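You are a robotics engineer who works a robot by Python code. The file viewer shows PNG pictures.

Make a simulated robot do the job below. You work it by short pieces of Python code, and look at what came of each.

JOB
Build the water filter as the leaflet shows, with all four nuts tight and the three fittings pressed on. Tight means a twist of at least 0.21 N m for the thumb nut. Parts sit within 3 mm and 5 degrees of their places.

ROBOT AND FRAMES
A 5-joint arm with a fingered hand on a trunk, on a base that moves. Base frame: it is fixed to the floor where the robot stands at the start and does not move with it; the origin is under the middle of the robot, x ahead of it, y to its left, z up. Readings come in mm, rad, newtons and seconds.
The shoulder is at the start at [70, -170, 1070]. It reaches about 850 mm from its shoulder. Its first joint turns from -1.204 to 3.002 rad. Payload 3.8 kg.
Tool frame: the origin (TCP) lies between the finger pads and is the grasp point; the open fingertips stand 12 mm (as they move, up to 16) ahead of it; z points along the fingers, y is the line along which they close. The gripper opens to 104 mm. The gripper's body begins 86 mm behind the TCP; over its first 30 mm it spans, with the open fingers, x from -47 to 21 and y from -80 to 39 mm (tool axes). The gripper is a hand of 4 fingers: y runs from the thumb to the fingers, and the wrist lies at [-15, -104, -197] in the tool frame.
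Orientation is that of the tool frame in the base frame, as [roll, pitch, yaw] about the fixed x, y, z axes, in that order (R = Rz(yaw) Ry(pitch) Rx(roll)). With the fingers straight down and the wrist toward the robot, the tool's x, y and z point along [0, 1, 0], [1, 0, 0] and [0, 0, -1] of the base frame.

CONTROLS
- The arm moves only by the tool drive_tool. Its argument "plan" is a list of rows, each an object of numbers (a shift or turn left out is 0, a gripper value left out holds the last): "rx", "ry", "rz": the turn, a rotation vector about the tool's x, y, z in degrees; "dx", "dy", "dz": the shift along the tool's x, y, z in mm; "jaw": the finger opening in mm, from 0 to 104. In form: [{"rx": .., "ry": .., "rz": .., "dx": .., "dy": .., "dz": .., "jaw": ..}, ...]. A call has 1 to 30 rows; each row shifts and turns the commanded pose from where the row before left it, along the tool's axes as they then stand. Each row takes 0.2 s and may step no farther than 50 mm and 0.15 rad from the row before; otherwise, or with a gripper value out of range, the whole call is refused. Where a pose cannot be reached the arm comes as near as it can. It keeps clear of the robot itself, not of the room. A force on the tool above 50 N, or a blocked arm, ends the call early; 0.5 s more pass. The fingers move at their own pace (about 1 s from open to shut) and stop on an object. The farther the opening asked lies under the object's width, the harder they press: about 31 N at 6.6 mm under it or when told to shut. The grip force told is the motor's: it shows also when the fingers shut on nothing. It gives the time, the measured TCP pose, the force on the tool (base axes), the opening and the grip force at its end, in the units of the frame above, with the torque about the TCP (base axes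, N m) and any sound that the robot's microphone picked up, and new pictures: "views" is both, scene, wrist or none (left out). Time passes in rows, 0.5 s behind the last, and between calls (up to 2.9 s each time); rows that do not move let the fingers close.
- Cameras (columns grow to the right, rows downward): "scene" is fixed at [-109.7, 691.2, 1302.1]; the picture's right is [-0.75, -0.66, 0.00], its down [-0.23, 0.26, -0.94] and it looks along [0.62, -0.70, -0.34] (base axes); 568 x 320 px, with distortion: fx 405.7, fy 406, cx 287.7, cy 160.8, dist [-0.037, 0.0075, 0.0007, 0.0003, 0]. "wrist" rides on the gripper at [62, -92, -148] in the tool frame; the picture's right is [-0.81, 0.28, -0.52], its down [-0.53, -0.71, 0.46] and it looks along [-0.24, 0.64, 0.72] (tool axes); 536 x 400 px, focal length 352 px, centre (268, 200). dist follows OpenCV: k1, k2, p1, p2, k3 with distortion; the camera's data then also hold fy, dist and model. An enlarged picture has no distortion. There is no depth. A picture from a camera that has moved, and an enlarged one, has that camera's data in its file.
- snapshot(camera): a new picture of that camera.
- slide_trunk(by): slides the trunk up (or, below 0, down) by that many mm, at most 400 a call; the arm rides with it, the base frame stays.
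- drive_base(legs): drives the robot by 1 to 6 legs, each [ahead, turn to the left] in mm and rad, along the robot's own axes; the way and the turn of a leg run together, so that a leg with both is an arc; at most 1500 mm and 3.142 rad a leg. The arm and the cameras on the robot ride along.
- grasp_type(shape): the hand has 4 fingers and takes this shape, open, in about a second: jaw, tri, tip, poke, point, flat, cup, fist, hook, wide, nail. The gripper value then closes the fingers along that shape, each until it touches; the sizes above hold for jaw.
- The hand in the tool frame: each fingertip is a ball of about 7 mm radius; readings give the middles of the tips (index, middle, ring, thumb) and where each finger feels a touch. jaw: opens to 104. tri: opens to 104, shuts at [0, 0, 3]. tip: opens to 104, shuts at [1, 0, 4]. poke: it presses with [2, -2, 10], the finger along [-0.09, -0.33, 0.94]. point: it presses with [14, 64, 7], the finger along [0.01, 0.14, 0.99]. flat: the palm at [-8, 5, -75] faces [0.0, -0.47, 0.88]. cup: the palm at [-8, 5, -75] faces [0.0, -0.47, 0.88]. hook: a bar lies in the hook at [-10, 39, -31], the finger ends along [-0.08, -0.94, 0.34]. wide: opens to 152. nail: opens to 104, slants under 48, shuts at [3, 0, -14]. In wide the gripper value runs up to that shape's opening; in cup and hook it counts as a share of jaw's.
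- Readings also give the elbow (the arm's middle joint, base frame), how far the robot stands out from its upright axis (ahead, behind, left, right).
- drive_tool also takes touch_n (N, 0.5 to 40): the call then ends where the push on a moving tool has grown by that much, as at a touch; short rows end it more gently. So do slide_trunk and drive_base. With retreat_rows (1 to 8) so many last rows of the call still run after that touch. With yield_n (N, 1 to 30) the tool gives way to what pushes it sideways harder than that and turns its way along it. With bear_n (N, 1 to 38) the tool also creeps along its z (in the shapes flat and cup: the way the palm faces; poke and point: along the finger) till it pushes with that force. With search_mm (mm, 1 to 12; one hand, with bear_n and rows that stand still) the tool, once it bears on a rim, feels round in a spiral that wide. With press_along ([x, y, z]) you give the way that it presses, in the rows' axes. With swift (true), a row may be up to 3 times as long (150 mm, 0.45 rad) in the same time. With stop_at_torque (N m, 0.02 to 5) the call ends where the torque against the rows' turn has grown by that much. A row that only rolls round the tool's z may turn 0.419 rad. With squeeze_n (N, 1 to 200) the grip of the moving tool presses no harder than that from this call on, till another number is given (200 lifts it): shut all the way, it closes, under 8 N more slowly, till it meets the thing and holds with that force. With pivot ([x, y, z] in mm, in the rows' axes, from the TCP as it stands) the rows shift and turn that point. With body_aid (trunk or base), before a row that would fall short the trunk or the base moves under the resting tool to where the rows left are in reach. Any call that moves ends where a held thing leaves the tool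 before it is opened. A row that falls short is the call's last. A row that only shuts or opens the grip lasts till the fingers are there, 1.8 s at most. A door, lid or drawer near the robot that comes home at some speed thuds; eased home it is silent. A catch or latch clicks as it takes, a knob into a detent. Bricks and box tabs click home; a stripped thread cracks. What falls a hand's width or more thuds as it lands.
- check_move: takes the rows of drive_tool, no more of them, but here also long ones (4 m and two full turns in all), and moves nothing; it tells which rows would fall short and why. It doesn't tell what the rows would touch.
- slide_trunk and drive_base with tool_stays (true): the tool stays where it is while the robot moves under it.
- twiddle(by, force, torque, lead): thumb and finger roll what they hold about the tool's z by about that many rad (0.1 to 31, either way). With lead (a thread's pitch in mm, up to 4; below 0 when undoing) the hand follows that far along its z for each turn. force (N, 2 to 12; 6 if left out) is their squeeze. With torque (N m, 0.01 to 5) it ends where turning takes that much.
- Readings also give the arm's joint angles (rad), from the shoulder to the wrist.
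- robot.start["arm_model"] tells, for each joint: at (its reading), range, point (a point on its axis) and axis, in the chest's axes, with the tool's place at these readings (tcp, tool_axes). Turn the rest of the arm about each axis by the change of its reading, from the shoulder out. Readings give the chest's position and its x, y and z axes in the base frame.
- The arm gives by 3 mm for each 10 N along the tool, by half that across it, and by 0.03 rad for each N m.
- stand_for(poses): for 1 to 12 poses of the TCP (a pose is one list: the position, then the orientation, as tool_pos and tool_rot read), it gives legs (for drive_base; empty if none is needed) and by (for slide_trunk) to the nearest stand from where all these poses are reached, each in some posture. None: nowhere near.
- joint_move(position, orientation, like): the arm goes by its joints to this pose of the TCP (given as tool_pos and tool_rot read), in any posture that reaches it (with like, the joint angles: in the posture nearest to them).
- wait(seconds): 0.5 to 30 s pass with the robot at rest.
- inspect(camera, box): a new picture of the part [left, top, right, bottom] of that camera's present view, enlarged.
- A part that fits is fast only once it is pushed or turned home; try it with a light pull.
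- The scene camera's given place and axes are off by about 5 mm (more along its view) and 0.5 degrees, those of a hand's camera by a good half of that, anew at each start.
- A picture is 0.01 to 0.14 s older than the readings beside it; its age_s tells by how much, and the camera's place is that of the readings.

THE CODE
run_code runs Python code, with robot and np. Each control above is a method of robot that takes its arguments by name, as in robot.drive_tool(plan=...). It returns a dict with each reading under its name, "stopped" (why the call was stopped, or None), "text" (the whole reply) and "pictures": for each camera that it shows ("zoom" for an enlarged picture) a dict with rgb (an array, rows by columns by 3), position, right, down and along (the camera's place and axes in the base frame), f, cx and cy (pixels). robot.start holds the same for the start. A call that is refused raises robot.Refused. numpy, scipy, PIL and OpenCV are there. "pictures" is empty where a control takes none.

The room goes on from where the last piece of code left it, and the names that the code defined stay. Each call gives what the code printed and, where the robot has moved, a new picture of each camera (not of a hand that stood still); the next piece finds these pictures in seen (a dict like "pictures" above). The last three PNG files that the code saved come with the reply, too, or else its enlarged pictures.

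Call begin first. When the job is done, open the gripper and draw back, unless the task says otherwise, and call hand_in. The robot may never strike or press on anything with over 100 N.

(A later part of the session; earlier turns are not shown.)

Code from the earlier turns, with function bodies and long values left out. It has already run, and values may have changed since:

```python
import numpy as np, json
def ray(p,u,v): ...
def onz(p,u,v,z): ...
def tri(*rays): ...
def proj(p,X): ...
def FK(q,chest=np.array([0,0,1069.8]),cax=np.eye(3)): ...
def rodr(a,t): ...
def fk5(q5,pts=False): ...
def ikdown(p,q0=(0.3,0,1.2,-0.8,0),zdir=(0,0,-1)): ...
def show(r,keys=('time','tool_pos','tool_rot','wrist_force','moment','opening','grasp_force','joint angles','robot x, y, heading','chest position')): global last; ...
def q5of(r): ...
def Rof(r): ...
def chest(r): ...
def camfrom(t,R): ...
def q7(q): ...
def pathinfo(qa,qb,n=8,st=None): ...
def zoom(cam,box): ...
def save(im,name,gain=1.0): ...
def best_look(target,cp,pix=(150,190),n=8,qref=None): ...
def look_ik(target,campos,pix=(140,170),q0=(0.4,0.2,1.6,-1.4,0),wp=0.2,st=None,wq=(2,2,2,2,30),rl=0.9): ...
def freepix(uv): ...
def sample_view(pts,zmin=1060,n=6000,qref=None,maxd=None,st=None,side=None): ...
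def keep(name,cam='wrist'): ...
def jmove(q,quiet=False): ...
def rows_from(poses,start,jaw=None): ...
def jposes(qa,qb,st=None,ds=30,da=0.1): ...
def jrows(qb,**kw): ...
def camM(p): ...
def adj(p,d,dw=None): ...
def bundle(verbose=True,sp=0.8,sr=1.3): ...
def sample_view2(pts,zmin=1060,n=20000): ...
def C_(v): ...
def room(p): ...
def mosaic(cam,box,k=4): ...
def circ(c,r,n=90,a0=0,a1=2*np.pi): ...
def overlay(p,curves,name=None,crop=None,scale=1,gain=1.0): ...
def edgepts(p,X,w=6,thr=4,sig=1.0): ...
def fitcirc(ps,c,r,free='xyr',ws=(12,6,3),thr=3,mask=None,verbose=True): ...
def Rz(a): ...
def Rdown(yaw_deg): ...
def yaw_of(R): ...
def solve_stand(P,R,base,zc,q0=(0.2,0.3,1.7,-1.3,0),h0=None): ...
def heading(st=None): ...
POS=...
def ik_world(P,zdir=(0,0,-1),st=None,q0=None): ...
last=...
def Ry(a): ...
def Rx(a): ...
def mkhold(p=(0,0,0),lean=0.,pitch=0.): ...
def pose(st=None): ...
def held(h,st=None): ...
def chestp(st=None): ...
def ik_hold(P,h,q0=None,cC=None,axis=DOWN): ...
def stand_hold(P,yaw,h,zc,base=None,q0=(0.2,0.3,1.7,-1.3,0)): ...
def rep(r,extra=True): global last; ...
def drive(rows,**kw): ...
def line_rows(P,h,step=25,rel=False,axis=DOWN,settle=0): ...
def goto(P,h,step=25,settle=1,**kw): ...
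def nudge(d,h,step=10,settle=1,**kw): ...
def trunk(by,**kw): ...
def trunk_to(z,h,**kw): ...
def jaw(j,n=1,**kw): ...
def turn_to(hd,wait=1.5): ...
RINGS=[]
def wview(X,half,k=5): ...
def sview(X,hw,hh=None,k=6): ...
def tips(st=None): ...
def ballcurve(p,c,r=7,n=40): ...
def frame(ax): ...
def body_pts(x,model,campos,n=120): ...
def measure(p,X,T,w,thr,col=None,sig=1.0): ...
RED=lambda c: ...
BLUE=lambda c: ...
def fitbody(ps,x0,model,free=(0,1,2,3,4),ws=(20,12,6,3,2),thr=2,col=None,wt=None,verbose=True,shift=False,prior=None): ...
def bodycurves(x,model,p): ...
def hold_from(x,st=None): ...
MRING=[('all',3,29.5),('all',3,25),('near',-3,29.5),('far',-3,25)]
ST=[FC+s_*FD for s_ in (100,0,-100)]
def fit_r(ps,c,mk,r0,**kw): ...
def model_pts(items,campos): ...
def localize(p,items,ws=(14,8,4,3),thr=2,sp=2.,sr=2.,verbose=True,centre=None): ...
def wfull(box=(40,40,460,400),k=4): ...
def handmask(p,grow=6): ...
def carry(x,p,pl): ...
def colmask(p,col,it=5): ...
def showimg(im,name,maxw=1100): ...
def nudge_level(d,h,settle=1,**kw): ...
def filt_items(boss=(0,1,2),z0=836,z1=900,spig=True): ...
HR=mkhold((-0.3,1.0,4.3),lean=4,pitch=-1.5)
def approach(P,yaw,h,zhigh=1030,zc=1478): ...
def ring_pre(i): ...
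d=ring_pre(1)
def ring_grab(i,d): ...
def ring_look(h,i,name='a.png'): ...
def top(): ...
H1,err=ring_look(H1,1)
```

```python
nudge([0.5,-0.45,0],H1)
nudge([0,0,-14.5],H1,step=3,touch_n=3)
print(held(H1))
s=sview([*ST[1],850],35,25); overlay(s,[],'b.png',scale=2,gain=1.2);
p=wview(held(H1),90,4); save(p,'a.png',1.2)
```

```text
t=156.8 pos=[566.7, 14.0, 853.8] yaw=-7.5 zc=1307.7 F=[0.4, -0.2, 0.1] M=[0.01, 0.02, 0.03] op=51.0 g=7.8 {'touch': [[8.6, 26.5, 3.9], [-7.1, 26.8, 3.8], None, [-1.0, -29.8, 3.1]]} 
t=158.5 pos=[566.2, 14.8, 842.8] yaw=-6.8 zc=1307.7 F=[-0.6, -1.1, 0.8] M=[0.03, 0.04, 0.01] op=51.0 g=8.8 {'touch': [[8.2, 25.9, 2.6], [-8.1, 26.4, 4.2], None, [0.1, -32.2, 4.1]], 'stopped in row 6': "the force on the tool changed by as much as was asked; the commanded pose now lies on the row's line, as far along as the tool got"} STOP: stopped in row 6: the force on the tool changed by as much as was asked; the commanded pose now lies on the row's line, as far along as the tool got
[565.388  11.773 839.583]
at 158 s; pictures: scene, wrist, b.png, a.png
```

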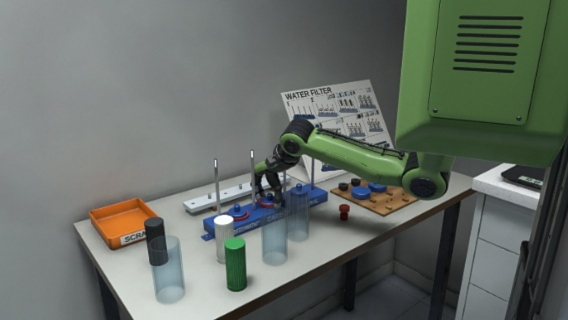

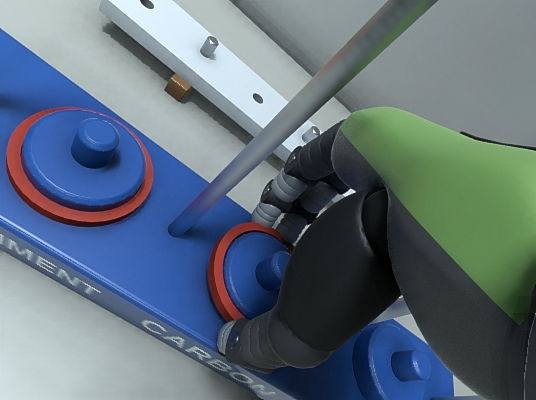

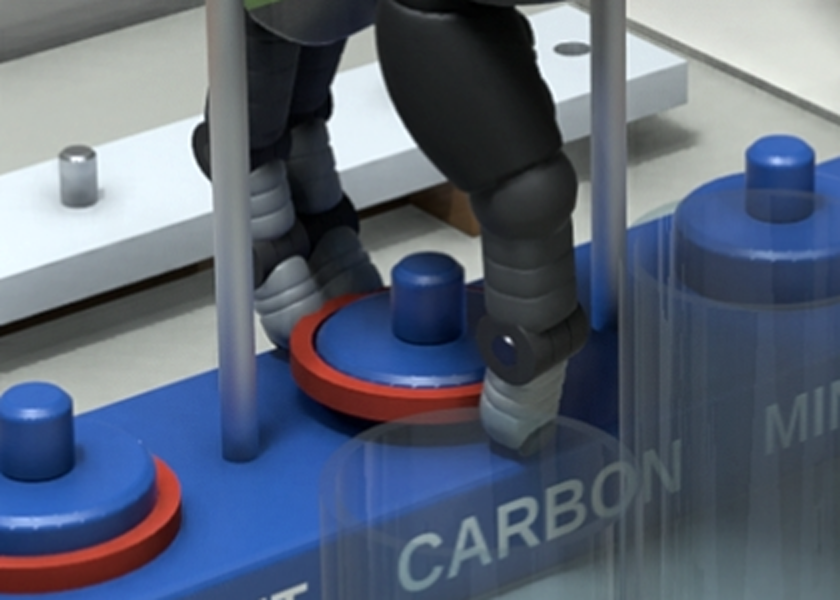

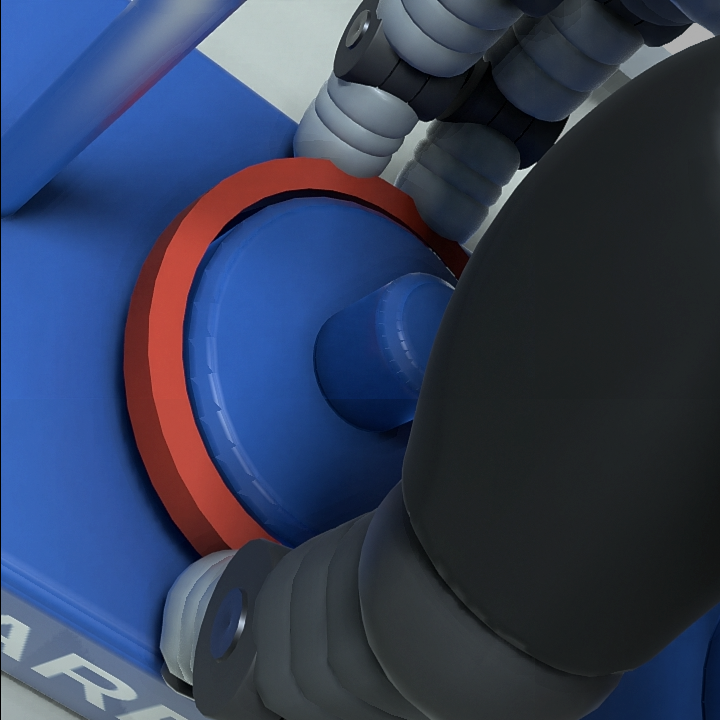

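```python
def ring_release(i):
    jaw(70,n=2)
    trunk(50,touch_n=5)
    p=wview([*ST[i],835],90,4); s=sview([*ST[i],850],35,25)
    x=fitbody([p,s],[*ST[i],833],MRING,col=RED,shift=True,ws=(14,8,4,2)); print(ST[i]-x[:2])
    overlay(s,[],'c.png',scale=2,gain=1.2)
    return x
x=ring_release(1)
if abs(x[2]-833)<2 and np.abs(x[3:]).max()<0.02:
    trunk(1478-last['chest position'][2],touch_n=6)
    print(held(HR))
    d=ring_pre(2)
```

```text
t=160.0 pos=[567.1, 14.2, 843.3] yaw=-6.8 zc=1307.7 F=[0.2, -0.8, 0.7] M=[-0.02, -0.01, 0.01] op=69.8 g=0.0 {'mean force': [0.01, 0.17, 0.53]} 
t=163.7 pos=[567.2, 14.3, 891.9] yaw=-6.8 zc=1357.9 F=[-0.1, 0.2, -0.6] M=[0.02, 0.01, 0.01] op=69.8 g=0.0  
fit [565.62  10.97 832.08] tilt deg [ 0.06 -0.03] inl 367 / 371 sd [0.074 0.065 0.178 0.002 0.002] shift [[-0.6, -0.2]]
[-1.01   0.431]
t=171.7 pos=[566.5, 14.4, 1012.1] yaw=-6.8 zc=1477.1 F=[0.6, -0.3, -0.3] M=[-0.02, -0.04, 0.01] op=69.8 g=0.1  
[ 567.524   13.694 1007.853]
heading -22.8 [ 0.151  0.412  1.719 -1.329  0.574] 0.0
t=175.7 pos=[329.6, -316.2, 1013.3] yaw=-47.5 zc=1477.1 F=[-0.3, -0.6, 0.4] M=[-0.01, -0.02, -0.02] op=69.8 g=0.1 {'mean force': [-0.04, -0.01, 0.05]} 
  base [1.9, 166.5, -0.401] heading -22.8
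t=177.0 pos=[344.0, -361.2, 1034.3] yaw=-54.1 zc=1477.1 F=[0.1, 0.8, 0.4] M=[0.02, -0.04, 0.0] op=69.8 g=0.1  
t=179.8 pos=[345.5, -362.0, 846.6] yaw=-53.9 zc=1290.4 F=[0.0, 0.2, -0.2] M=[0.01, 0.0, 0.02] op=69.8 g=0.1  
fit [ 345.15 -364.14  816.26] tilt deg [0. 0.] inl 280 / 281 sd [0.017 0.049 0.074] shift 
d [ -0.517  -0.899 -26.096]
at 180 s; pictures: scene, wrist, c.png, a.png
```

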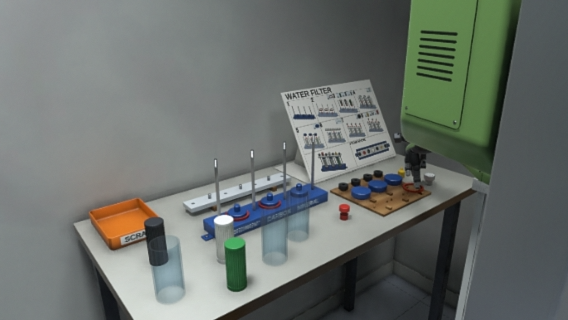

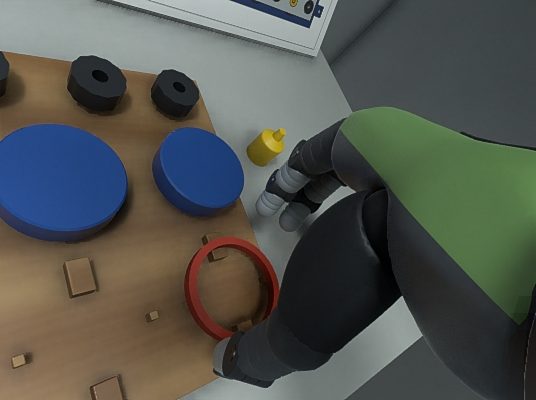

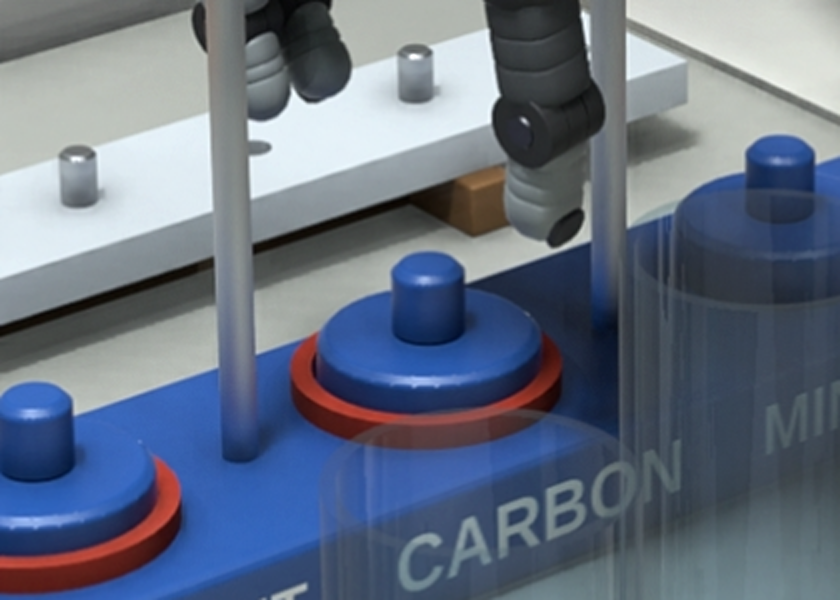

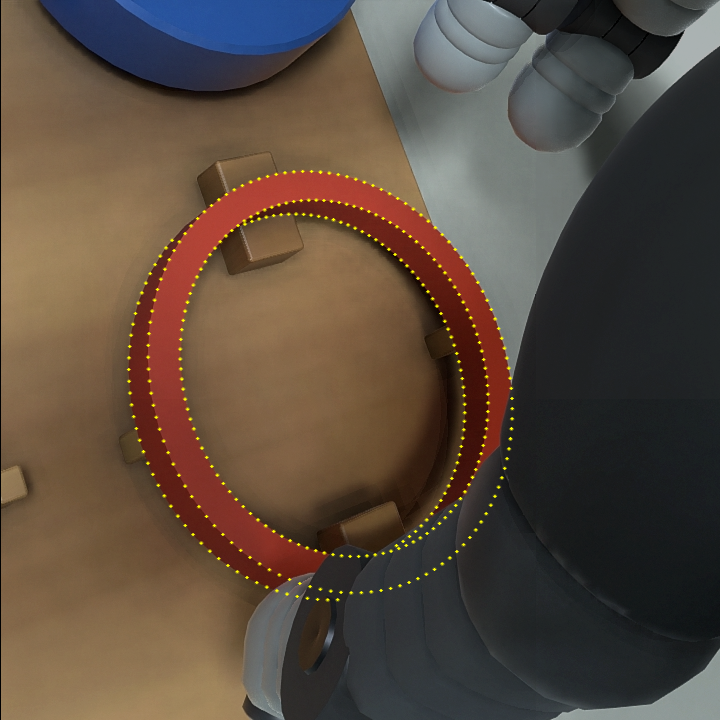

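```python
def approach(P,yaw,h,zhigh=1030,zc=1478):
    top()
    if held(h)[2]<zhigh-6: nudge([0,0,zhigh-held(h)[2]],h,step=20)
    hd,q,e=stand_hold([*P[:2],zhigh],yaw,h,zc); print('heading',round(hd,1),q,round(e,2)); assert e<1
    if abs(hd-heading())>1.5: turn_to(hd)
    goto([*P[:2],zhigh],h)
H1=ring_grab(2,d)
```

```text
t=180.3 pos=[344.2, -362.7, 846.5] yaw=-53.9 zc=1290.3 F=[0.0, -0.4, 0.1] M=[0.03, -0.02, -0.03] op=69.8 g=0.2  
t=182.4 pos=[344.6, -363.5, 823.2] yaw=-54.0 zc=1266.3 F=[0.2, -0.7, 0.1] M=[0.02, -0.01, -0.02] op=69.8 g=0.1  
fit [ 344.35 -362.82  817.08] tilt deg [0. 0.] inl 214 / 215 sd [0.023 0.066 0.095] shift 
d [-0.404  1.935 -1.874]
t=183.2 pos=[344.6, -359.7, 820.5] yaw=-53.9 zc=1266.4 F=[-1.1, 0.0, 3.1] M=[0.11, 0.08, 0.07] op=69.3 g=0.0 {'touch': [None, None, None, [1.9, -48.3, 11.8]]} 
t=184.8 pos=[344.2, -360.4, 821.1] yaw=-53.7 zc=1265.5 F=[0.1, 0.5, 3.3] M=[0.16, 0.09, 0.03] op=51.1 g=8.0 {'mean force': [-0.78, 0.59, 4.05], 'touch': [[8.4, 23.8, 3.2], [-7.5, 26.9, 4.4], None, [0.2, -35.1, 5.5]]} 
t=185.9 pos=[344.2, -360.9, 859.0] yaw=-53.9 zc=1304.2 F=[0.2, 0.1, -0.5] M=[0.01, 0.01, -0.02] op=51.0 g=8.2 {'touch': [[7.9, 24.7, 3.7], [-7.4, 26.7, 4.2], None, [-1.9, -31.5, 3.3]]} 
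fit [ 344.7  -359.61  857.99] tilt deg [-0.14 -1.58] inl 136 / 179 sd [0.081 0.327 0.464 0.004 0.004] shift [[3.1, 4.7]]
hold p [ 1.22 -0.77  0.91] lean 4.93 pitch -2.71
at 186 s; pictures: scene, wrist, a.png, b.png
```

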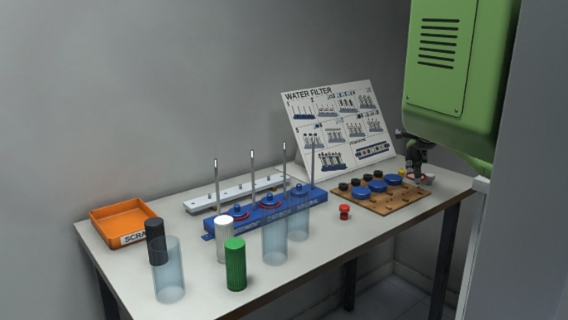

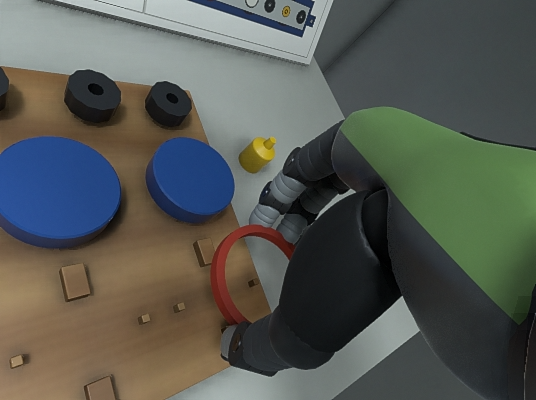

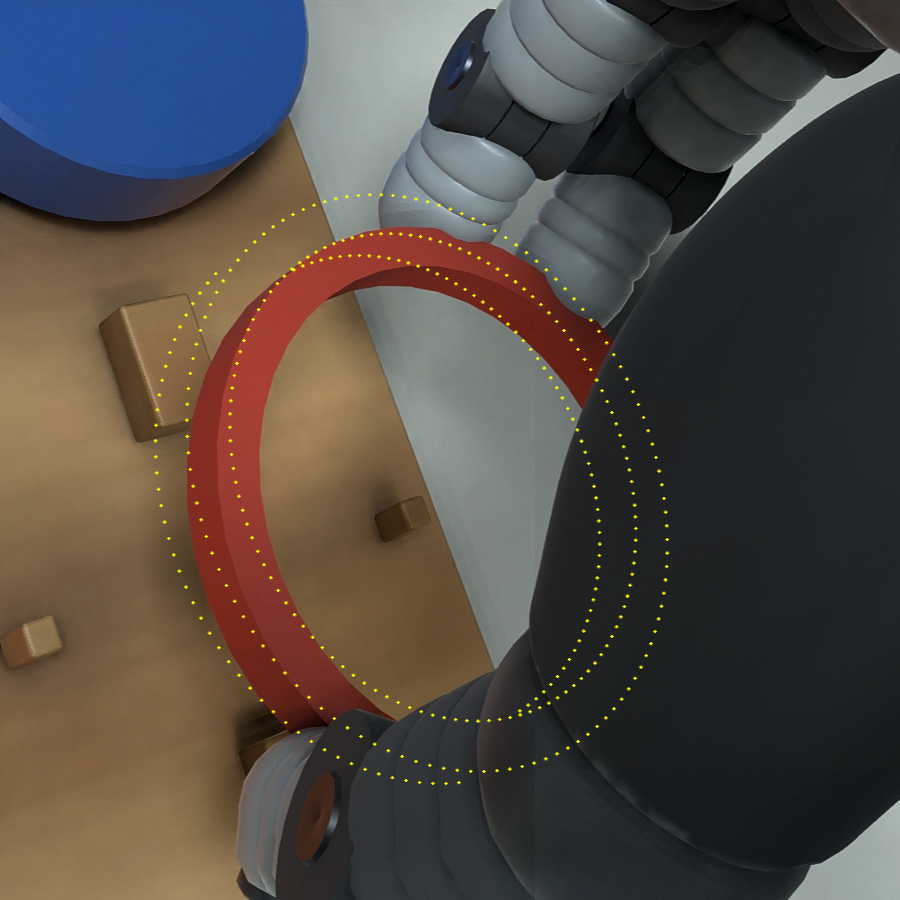

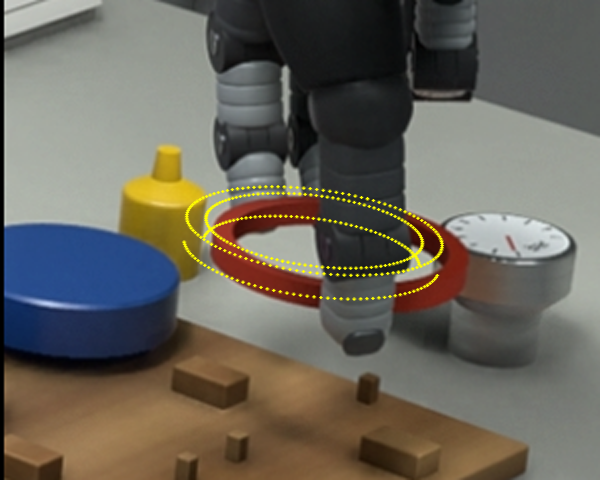

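```python
def score(ps,x,model,col,thr=2):
    sc=0
    for p in ps[:1]:
        X,T,vis=body_pts(x,model,p['position']); q,N,ok=measure(p,X,T,3,thr,col)
        d=((proj(p,X)-q)*N).sum(1)[ok&vis]; sc+=np.exp(-d**2/2).sum()
    return sc
def fitmulti(ps,x0,model,rad=3,n=9,**kw):
    x0=np.r_[np.array(x0,float),0,0][:5]; best=None; p=ps[0]
    kw2=dict(kw); kw2['verbose']=False; kw2['shift']=False; kw2['ws']=(14,7,3)
    offs=[(0,0)]+[(np.cos(a),np.sin(a)) for a in np.linspace(0,2*np.pi,n-1,endpoint=False)]
    for a,b in offs:
        d=rad*(a*p['right']+b*p['down'])
        if 'free' in kw and 2 not in kw['free']: d[2]=0
        x=fitbody(ps[:1],x0+np.r_[d,0,0],model,**kw2); sc=score(ps,x,model,kw.get('col'),kw.get('thr',2))
        if best is None or sc>best[0]: best=(sc,x)
    kw3=dict(kw); kw3['ws']=(8,4,3,2) if len(ps)>1 else (3,2)
    return fitbody(ps,best[1],model,**kw3)
p=wview(held(HR),90,5); s=sview(held(HR),25,20)
x=fitmulti([p,s],held(HR),MRING,col=RED,shift=True); H1=hold_from(x)
overlay(p,bodycurves(x,MRING,p),'a.png',gain=1.3); overlay(s,bodycurves(x,MRING,s),'b.png',scale=2,gain=1.3);
```

```text
fit [ 340.51 -362.18  856.51] tilt deg [-0.45  0.03] inl 414 / 422 sd [0.035 0.177 0.239 0.002 0.002] shift [[3.0, 2.5]]
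hold p [-3.56 -1.21  2.71] lean 4.24 pitch -1.23
at 186 s; pictures: a.png, b.png
```

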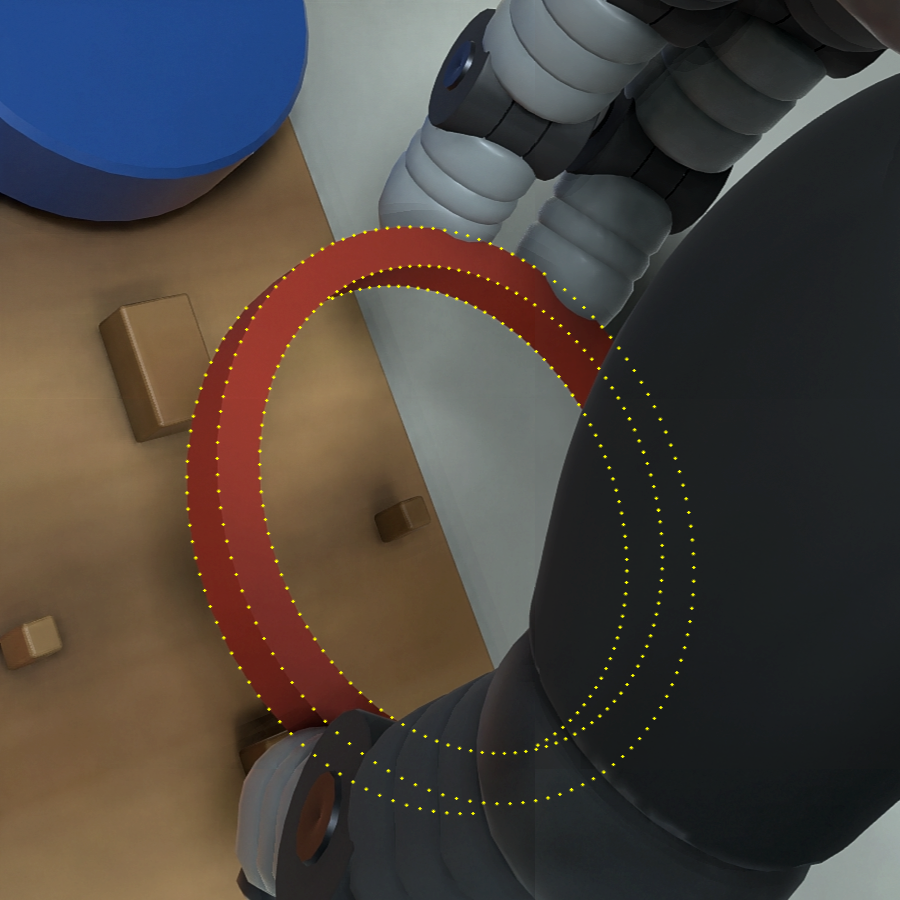

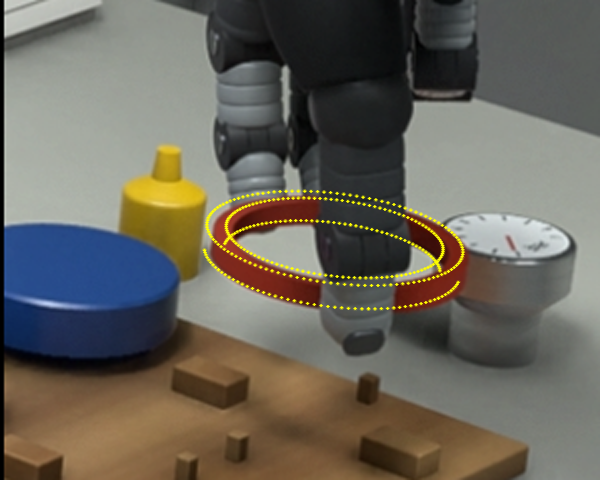

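```python
def ring_look(h,i,name='a.png'):
    p=wfull((90,90,440,400)); s=sview([*ST[i],850],35,25)
    x=fitmulti([p],held(h),MRING,col=RED); hh=hold_from(x)
    pm=dict(p); pm['mask']=handmask(p)|colmask(p,RED)
    pl=localize(pm,filt_items(),sr=0.1); pl.pop('mask')
    x2=carry(x,p,pl)
    err=np.r_[ST[i]-x2[:2],x2[2]]; print('to station',err.round(2),'tilt',np.degrees(x2[3:]).round(2))
    showimg(overlay(pl,[pl['X']]+bodycurves(x2,MRING,pl),gain=1.2),name,900)
    sl=localize(s,filt_items(),ws=(6,4,3),sr=0.05); xs=fitbody([sl],x2,MRING,col=RED,ws=(6,3,2),prior=[1,1,1,.02,.02]); print('scene says',ST[i]-xs[:2])
    overlay(sl,bodycurves(xs,MRING,sl),'b.png',scale=2,gain=1.2)
    return hh,err
approach(ST[2],-9,H1)
trunk_to(854,H1,touch_n=4)
H1,err=ring_look(H1,2)
```

```text
t=188.6 pos=[343.8, -361.7, 1032.6] yaw=-53.9 zc=1476.2 F=[0.1, 0.0, -0.5] M=[-0.01, 0.01, 0.02] op=51.0 g=8.0 {'touch': [[7.9, 24.9, 3.9], [-8.5, 26.1, 5.0], None, [-2.6, -30.2, 2.9]]} 
heading -2.3 [ 0.225  0.145  1.701 -1.27   0.109] 0.0
t=191.8 pos=[506.2, -210.4, 1032.6] yaw=-33.6 zc=1476.3 F=[0.3, 0.1, -0.4] M=[0.03, -0.03, 0.0] op=51.0 g=8.5 {'mean force': [-0.11, 0.15, -0.26], 'touch': [[7.7, 24.3, 4.1], [-8.3, 26.3, 3.8], None, [-2.2, -30.5, 3.5]]} 
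  base [-0.7, 168.3, -0.041] heading -2.6
t=193.4 pos=[551.1, -84.8, 1031.1] yaw=-9.0 zc=1477.1 F=[-0.3, 0.5, 1.0] M=[-0.01, -0.01, 0.04] op=51.0 g=7.6 {'touch': [[9.4, 24.4, 4.4], [-8.0, 26.8, 4.2], None, [-2.6, -30.2, 2.4]]} 
t=204.9 pos=[550.2, -84.8, 857.4] yaw=-9.0 zc=1303.4 F=[-0.9, -0.1, -0.1] M=[0.0, -0.06, 0.02] op=50.4 g=8.0 {'touch': [[7.3, 25.6, 3.3], [-7.7, 25.0, 3.9], None, [-1.6, -31.0, 2.5]]} 
fit [548.17 -87.9  854.08] tilt deg [1.28 1.33] inl 147 / 149 sd [0.307 0.214 0.532 0.005 0.004] shift 
hold p [-3.12 -1.59  3.53] lean 2.73 pitch -2.12
loc [-0.62 -0.7   1.03  0.   -0.   -0.  ] inl 156 / 171 sd [0.06 0.03 0.11 0.05 0.05 0.05]
to station [  1.5    1.21 855.1 ] tilt [1.28 1.33]
loc [ 0.82 -0.77 -0.12 -0.    0.    0.  ] inl 354 / 401 sd [0.57 0.64 0.42 0.03 0.03 0.03]
fit [547.46 -88.79 855.27] tilt deg [1.12 1.48] inl 134 / 138 sd [0.658 0.744 0.46  0.004 0.008] shift 
scene says [1.59  1.413]
at 205 s; pictures: scene, wrist, a.png, b.png
```

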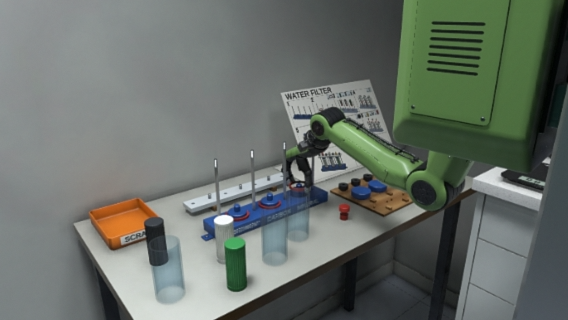

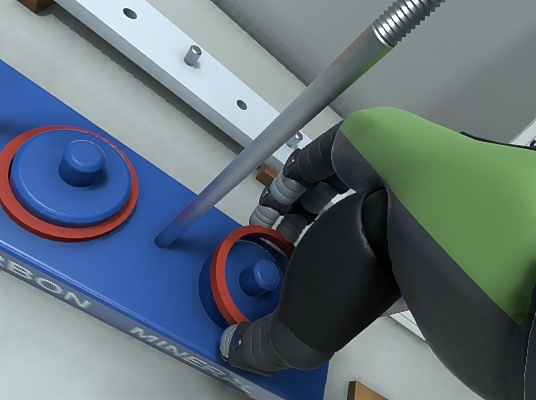

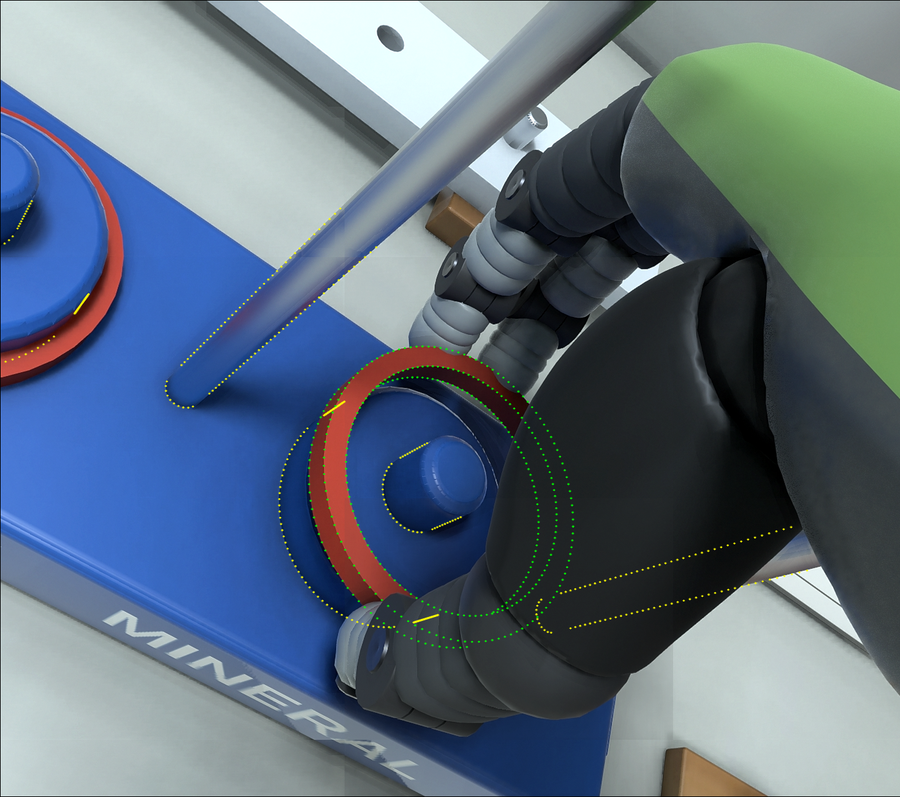

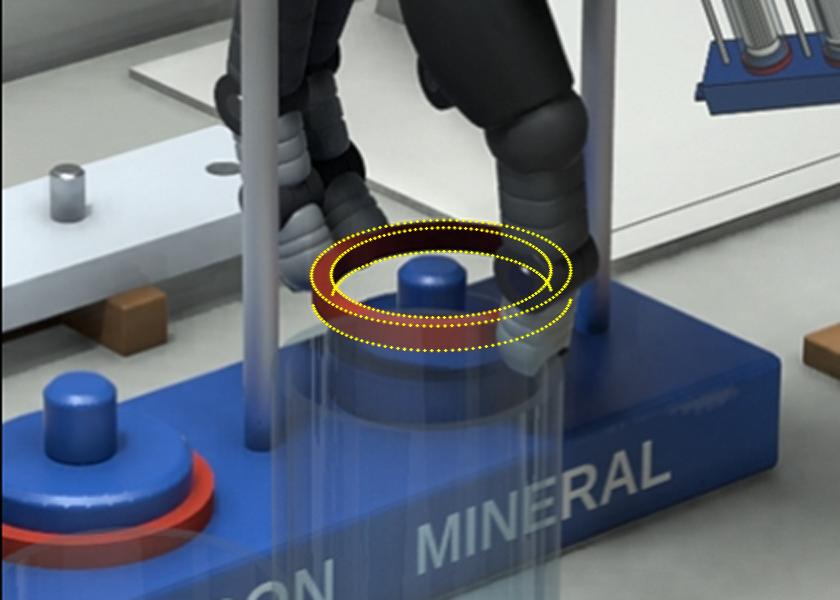

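```python
nudge([err[0],err[1],851-err[2]],H1,touch_n=4)
H1,err=ring_look(H1,2)
if np.hypot(*err[:2])<1.5:
    if np.hypot(*err[:2])>0.4: nudge([err[0],err[1],0],H1)
    nudge([0,0,-14.5],H1,step=3,touch_n=3)
    print(held(H1))
    s=sview([*ST[2],850],35,25); overlay(s,[],'b.png',scale=2,gain=1.2);
    p=wview(held(H1),90,4); save(p,'a.png',1.2)
```

```text
t=205.8 pos=[551.7, -82.1, 852.7] yaw=-8.4 zc=1303.4 F=[0.1, 0.0, -0.3] M=[-0.01, 0.01, -0.01] op=50.4 g=8.2 {'touch': [[7.8, 25.0, 3.8], [-7.6, 26.3, 4.2], None, [-2.0, -31.3, 3.3]]} 
fit [549.16 -85.76 850.39] tilt deg [1.18 1.42] inl 146 / 150 sd [0.309 0.213 0.528 0.005 0.004] shift 
hold p [-3.82 -2.02  2.56] lean 2.66 pitch -1.96
loc [-0.57 -0.84  0.76  0.01 -0.   -0.  ] inl 162 / 172 sd [0.04 0.02 0.09 0.05 0.05 0.05]
to station [  0.46  -0.78 851.15] tilt [1.18 1.42]
loc [ 0.64 -0.52 -0.02 -0.   -0.    0.  ] inl 365 / 424 sd [0.49 0.56 0.36 0.03 0.02 0.03]
fit [548.43 -86.59 850.91] tilt deg [1.15 1.4 ] inl 128 / 131 sd [0.644 0.723 0.456 0.004 0.008] shift 
scene says [ 0.619 -0.788]
t=206.3 pos=[551.6, -83.4, 852.9] yaw=-8.5 zc=1303.4 F=[-0.3, -0.4, 0.3] M=[-0.02, 0.01, -0.02] op=50.4 g=7.8 {'touch': [[7.9, 25.2, 4.5], [-7.4, 25.9, 4.1], None, [-2.2, -31.5, 3.0]]} 
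t=208.0 pos=[553.1, -84.4, 842.8] yaw=-8.4 zc=1303.4 F=[-0.7, 0.0, 0.3] M=[0.02, 0.03, 0.01] op=50.3 g=8.2 {'touch': [[8.0, 24.9, 4.2], [-7.7, 26.0, 3.4], None, [-1.2, -31.6, 3.5]], 'stopped in row 6': "the force on the tool changed by as much as was asked; the commanded pose now lies on the row's line, as far along as the tool got"} STOP: stopped in row 6: the force on the tool changed by as much as was asked; the commanded pose now lies on the row's line, as far along as the tool got
[550.56  -88.06  840.486]
at 208 s; pictures: scene, wrist, b.png, a.png
```

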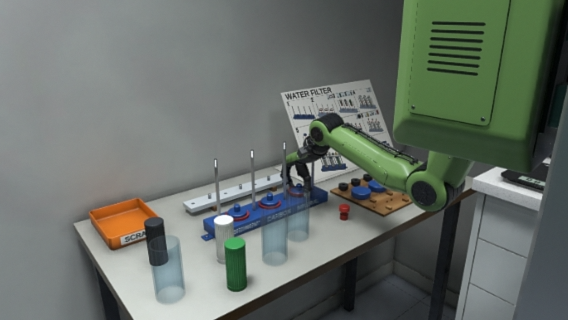

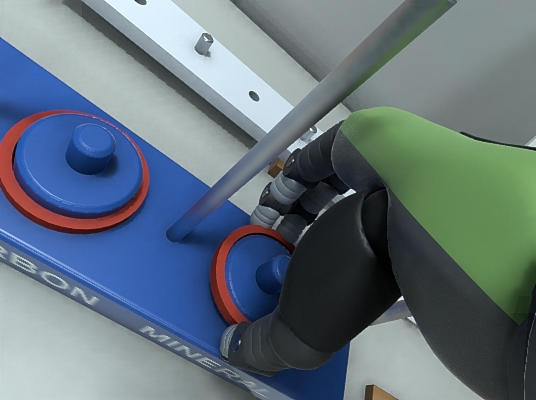

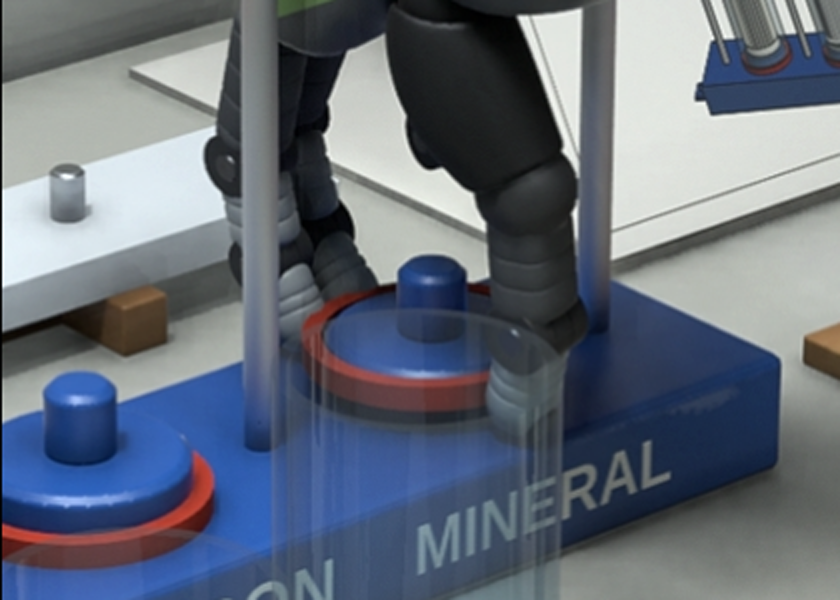

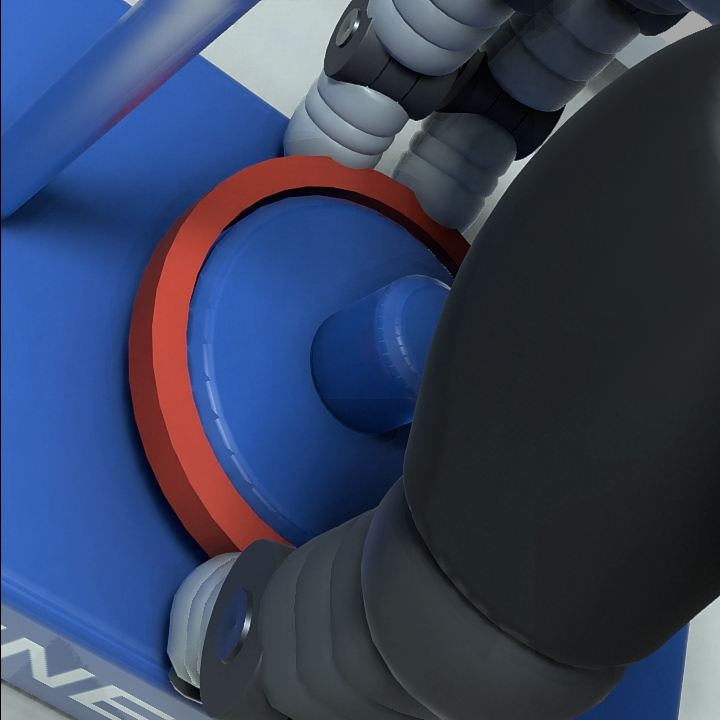

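```python
x=ring_release(2)
trunk(1478-last['chest position'][2],touch_n=6)
HC=mkhold((-0.3,0,3.8-14+96))   # bottom centre of a cartridge gripped 14 mm under its top
for n in ('white','black','green','tube1','tube2','tube3'):
    for yw in (-30,-10,10,30,50):
        hd,q,e=stand_hold([*POS[n],1005],yw,HC,1478)
        if e<1: print(n,yw,round(hd,1),q)
for i in range(3): print(i,stand_hold([*ST[i],1005],-9,HC,1478))
```

```text
t=209.3 pos=[553.2, -84.7, 842.6] yaw=-8.4 zc=1303.4 F=[0.4, -1.3, 0.3] M=[0.01, 0.0, -0.01] op=70.2 g=0.1 {'mean force': [0.0, -0.03, -0.04]} 
t=213.0 pos=[553.0, -83.8, 891.8] yaw=-8.5 zc=1350.5 F=[-0.2, -0.3, -0.3] M=[-0.02, -0.02, 0.01] op=70.3 g=0.0  
fit [548.78 -87.87 833.5 ] tilt deg [-0.05 -0.02] inl 278 / 281 sd [0.08  0.078 0.197 0.003 0.002] shift [[0.0, 1.7]]
[0.267 0.494]
t=221.4 pos=[553.2, -83.6, 1018.9] yaw=-8.5 zc=1477.0 F=[-0.4, 0.3, -0.3] M=[0.0, 0.02, 0.01] op=70.3 g=0.0  
white -10 51.9 [-0.252  0.647  2.339 -1.845  1.326]
white 10 40.2 [-0.112  0.39   2.291 -1.639  0.679]
white 30 18.0 [ 0.113 -0.145  2.082 -1.564 -0.24 ]
black -30 61.8 [ 0.125  0.651  1.851 -1.969  1.52 ]
black -10 56.9 [ 0.113  0.593  1.911 -1.766  1.177]
black 10 46.9 [ 0.213  0.389  1.877 -1.571  0.664]
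black 30 28.5 [ 0.4   -0.017  1.674 -1.429 -0.025]
green 30 44.5 [-0.282  0.245  2.472 -1.574  0.397]
tube1 10 64.9 [-0.145  0.587  2.253 -1.778  1.145]
tube1 30 51.0 [ 0.024  0.26   2.171 -1.598  0.441]
tube1 50 28.9 [ 0.214 -0.236  1.927 -1.538 -0.389]
tube2 30 5.1 [-0.075 -0.324  2.269 -1.62  -0.556]
tube3 -30 34.0 [-0.43   0.72   2.462 -1.853  1.488]
tube3 -10 21.9 [-0.271  0.465  2.419 -1.635  0.802]
tube3 10 -3.2 [ 0.009 -0.169  2.205 -1.588 -0.283]
0 (np.float64(26.963953956528197), array([ 0.126,  0.392,  2.   , -1.607,  0.682]), np.float64(2.3999999054780156e-05))
1 (np.float64(8.860497781563094), array([ 0.227,  0.201,  1.917, -1.529,  0.329]), np.float64(2.3999999121393714e-05))
2 (np.float64(-11.50432273108336), array([ 0.377, -0.027,  1.711, -1.443, -0.042]), np.float64(2.399999912139366e-05))
at 221 s; pictures: scene, wrist, c.png
```

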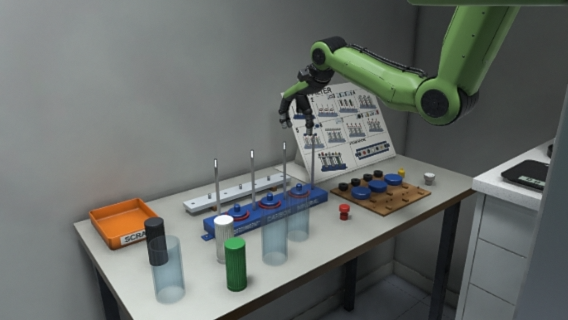

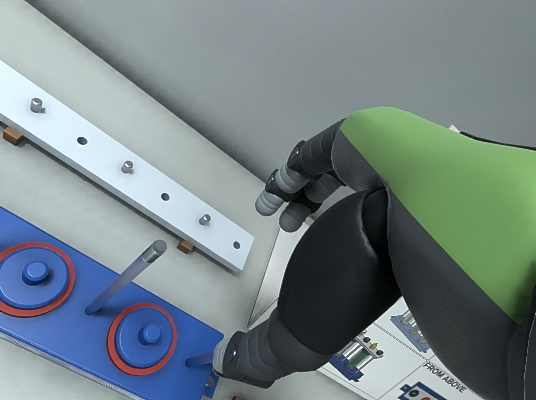

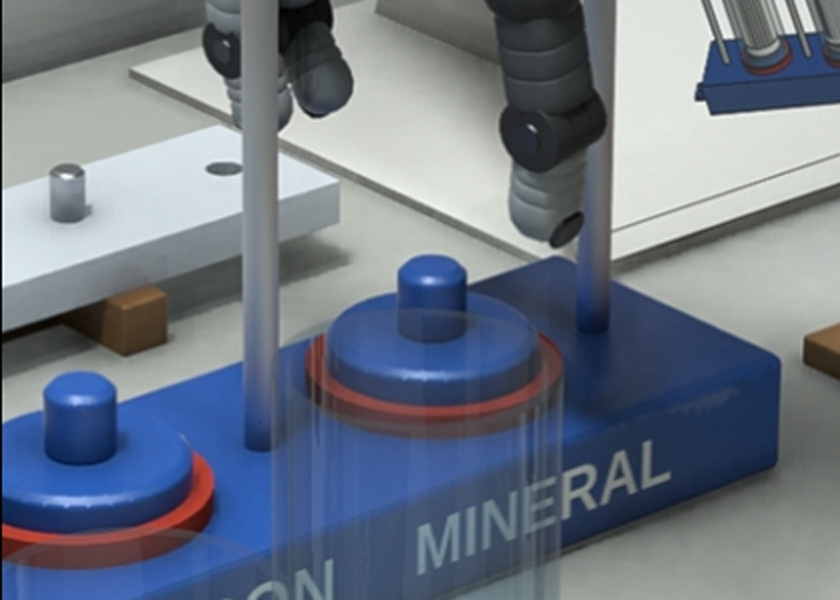

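```python
MCART=[('all',95,19.9),('near',0,20),('near',89,20),('side',0,20,94)]
def cart_pre(n,yaw):
    approach(POS[n],yaw,HC,zhigh=1005)
    jaw(56)
    trunk_to(835,HC)
    p=wview([*POS[n],870],115,4)
    x=fitmulti([p],[*POS[n],800],MCART,rad=1.5,n=5,free=(0,1,2),thr=1.5)
    d=x[:3]-held(HC); print('d',d)
    overlay(p,bodycurves(x,MCART,p),'a.png',gain=1.1)
    return d
d=cart_pre('white',15); print(last['elbow'])
```

```text
t=222.7 pos=[553.9, -83.3, 1091.0] yaw=-10.0 zc=1477.0 F=[-0.3, 0.5, -0.4] M=[0.01, 0.02, 0.0] op=70.3 g=0.0  
heading 35.3 [-0.049  0.264  2.254 -1.607  0.449] 0.0
t=226.5 pos=[593.9, 300.7, 1092.2] yaw=27.3 zc=1477.0 F=[0.1, 0.6, 1.3] M=[0.02, 0.02, -0.01] op=70.3 g=0.1 {'mean force': [0.13, -0.05, -0.13]} 
  base [0.5, 167.4, 0.61] heading 34.7
t=228.3 pos=[493.1, 221.4, 1089.4] yaw=15.5 zc=1477.9 F=[-0.9, 0.7, 0.1] M=[0.0, 0.01, -0.01] op=70.3 g=0.1  
t=229.4 pos=[493.0, 221.3, 1089.6] yaw=15.5 zc=1477.9 F=[0.2, 0.3, -0.3] M=[0.01, 0.0, 0.0] op=56.2 g=0.0 {'mean force': [0.05, 0.18, -0.15]} 
t=232.0 pos=[492.3, 221.8, 921.6] yaw=15.5 zc=1308.8 F=[-0.3, -0.3, 0.8] M=[0.02, 0.0, 0.01] op=56.2 g=0.0  
fit [492.88 222.56 801.28] tilt deg [0. 0.] inl 191 / 243 sd [0.076 0.035 0.14 ] shift 
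d [  0.544   1.066 -34.517]
[215.3, 8.2, 979.4]
at 232 s; pictures: scene, wrist, a.png
```

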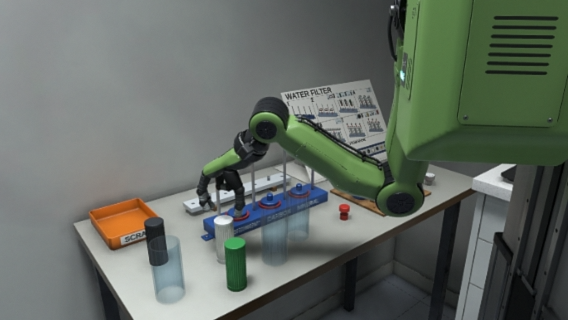

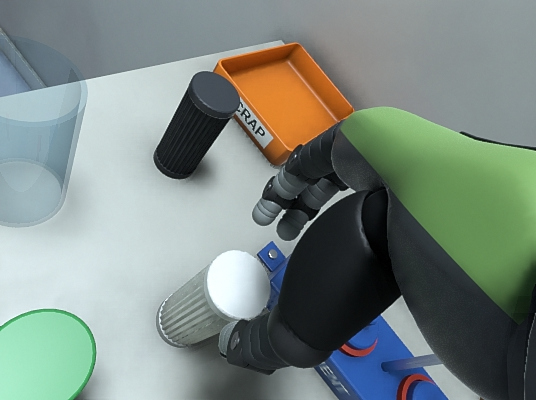

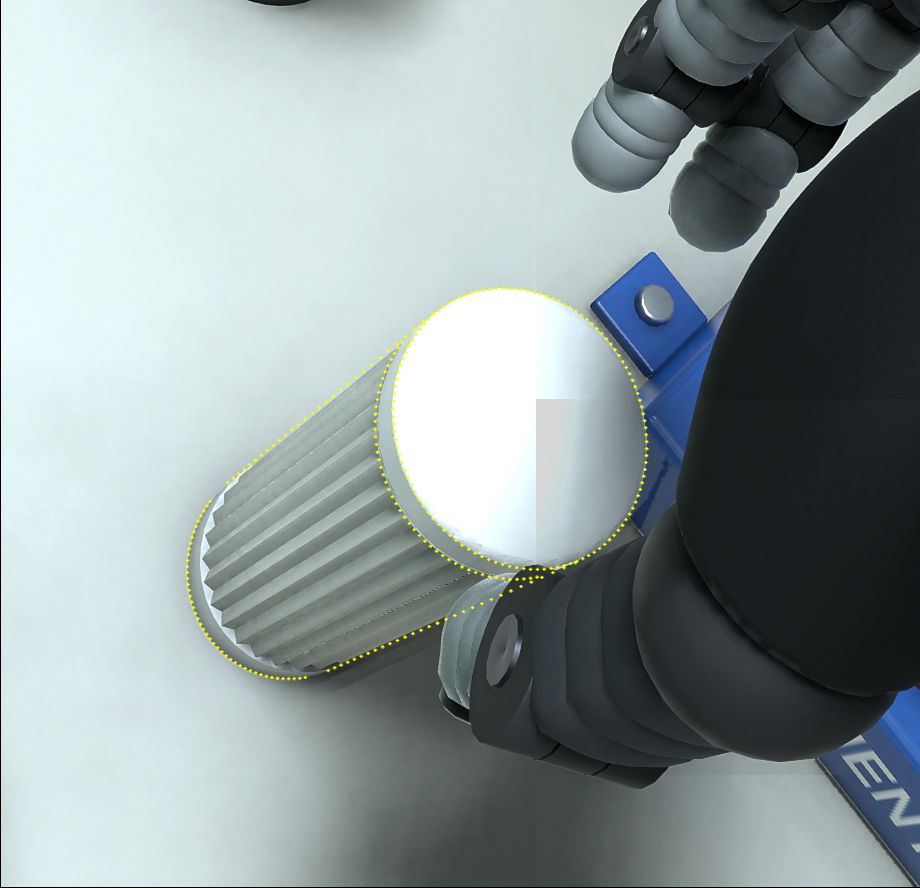

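```python
HC=mkhold((-0.3,1.0,3.8-14+96))
def cart_grab(n,d):
    nudge([d[0],d[1],0],HC)
    trunk(d[2],touch_n=4)
    p=wview([*POS[n],870],115,4)
    x=fitmulti([p],[*POS[n],800],MCART,rad=1.5,n=5,free=(0,1,2),thr=1.5)
    d=x[:3]-held(HC); print('d',d)
    if 0.8<np.abs(d[:2]).max()<4: nudge([d[0],d[1],0],HC)
    jaw(20,n=2,squeeze_n=5); jaw(20,n=2,squeeze_n=15)
    trunk(40)
    p=wview(held(HC)+[0,0,65],115,4); s=sview(held(HC)+[0,0,50],30,40)
    x=fitmulti([p,s],held(HC),MCART,rad=1.5,n=5,thr=1.5,shift=True)
    overlay(p,bodycurves(x,MCART,p),'a.png',gain=1.1); overlay(s,bodycurves(x,MCART,s),'b.png',scale=2,gain=1.1)
    return hold_from(x)
H1=cart_grab('white',d-[0.96,0.27,0])
```

```text
t=232.5 pos=[492.2, 222.2, 921.2] yaw=15.7 zc=1308.8 F=[0.0, 0.1, 0.2] M=[0.02, -0.02, -0.03] op=56.2 g=0.1  
t=235.2 pos=[492.5, 222.7, 886.0] yaw=15.7 zc=1276.4 F=[0.5, 0.9, -0.3] M=[0.0, 0.01, 0.0] op=56.2 g=0.1  
fit [493.99 221.33 799.52] tilt deg [0. 0.] inl 164 / 209 sd [0.078 0.032 0.134] shift 
d [ 0.545 -1.507 -0.675]
t=235.6 pos=[494.4, 221.4, 886.7] yaw=15.5 zc=1276.4 F=[-0.1, 0.6, 0.7] M=[0.0, 0.01, 0.01] op=56.2 g=0.0  
t=237.1 pos=[494.4, 221.2, 886.6] yaw=15.5 zc=1276.4 F=[-0.1, 0.0, -0.8] M=[0.0, 0.03, 0.01] op=30.3 g=4.6 {'mean force': [0.0, 0.03, 0.1], 'touch': [[6.8, 16.5, 3.2], [-7.5, 17.7, 4.2], None, [-1.1, -20.3, 2.2]]} 
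t=237.9 pos=[494.4, 221.3, 886.6] yaw=15.5 zc=1276.4 F=[-0.7, -0.3, -0.1] M=[0.01, 0.05, -0.02] op=29.5 g=14.9 {'mean force': [0.0, 0.15, -0.11], 'touch': [[8.2, 17.3, 4.2], [-7.8, 16.9, 4.4], None, [-0.9, -20.3, 3.2]]} 
t=239.0 pos=[493.6, 221.2, 924.6] yaw=15.5 zc=1313.9 F=[-0.3, 0.2, -0.7] M=[-0.01, 0.0, 0.01] op=29.4 g=14.7 {'touch': [[7.4, 16.5, 3.8], [-7.7, 16.7, 4.1], None, [-1.1, -20.2, 3.6]]} 
fit [497.23 220.04 836.09] tilt deg [-0.3   0.05] inl 282 / 346 sd [0.092 0.068 0.182 0.001 0.001] shift [[-0.6, 1.7]]
hold p [-1.92  3.24 88.51] lean -0.02 pitch 0.31
at 239 s; pictures: scene, wrist, a.png, b.png
```

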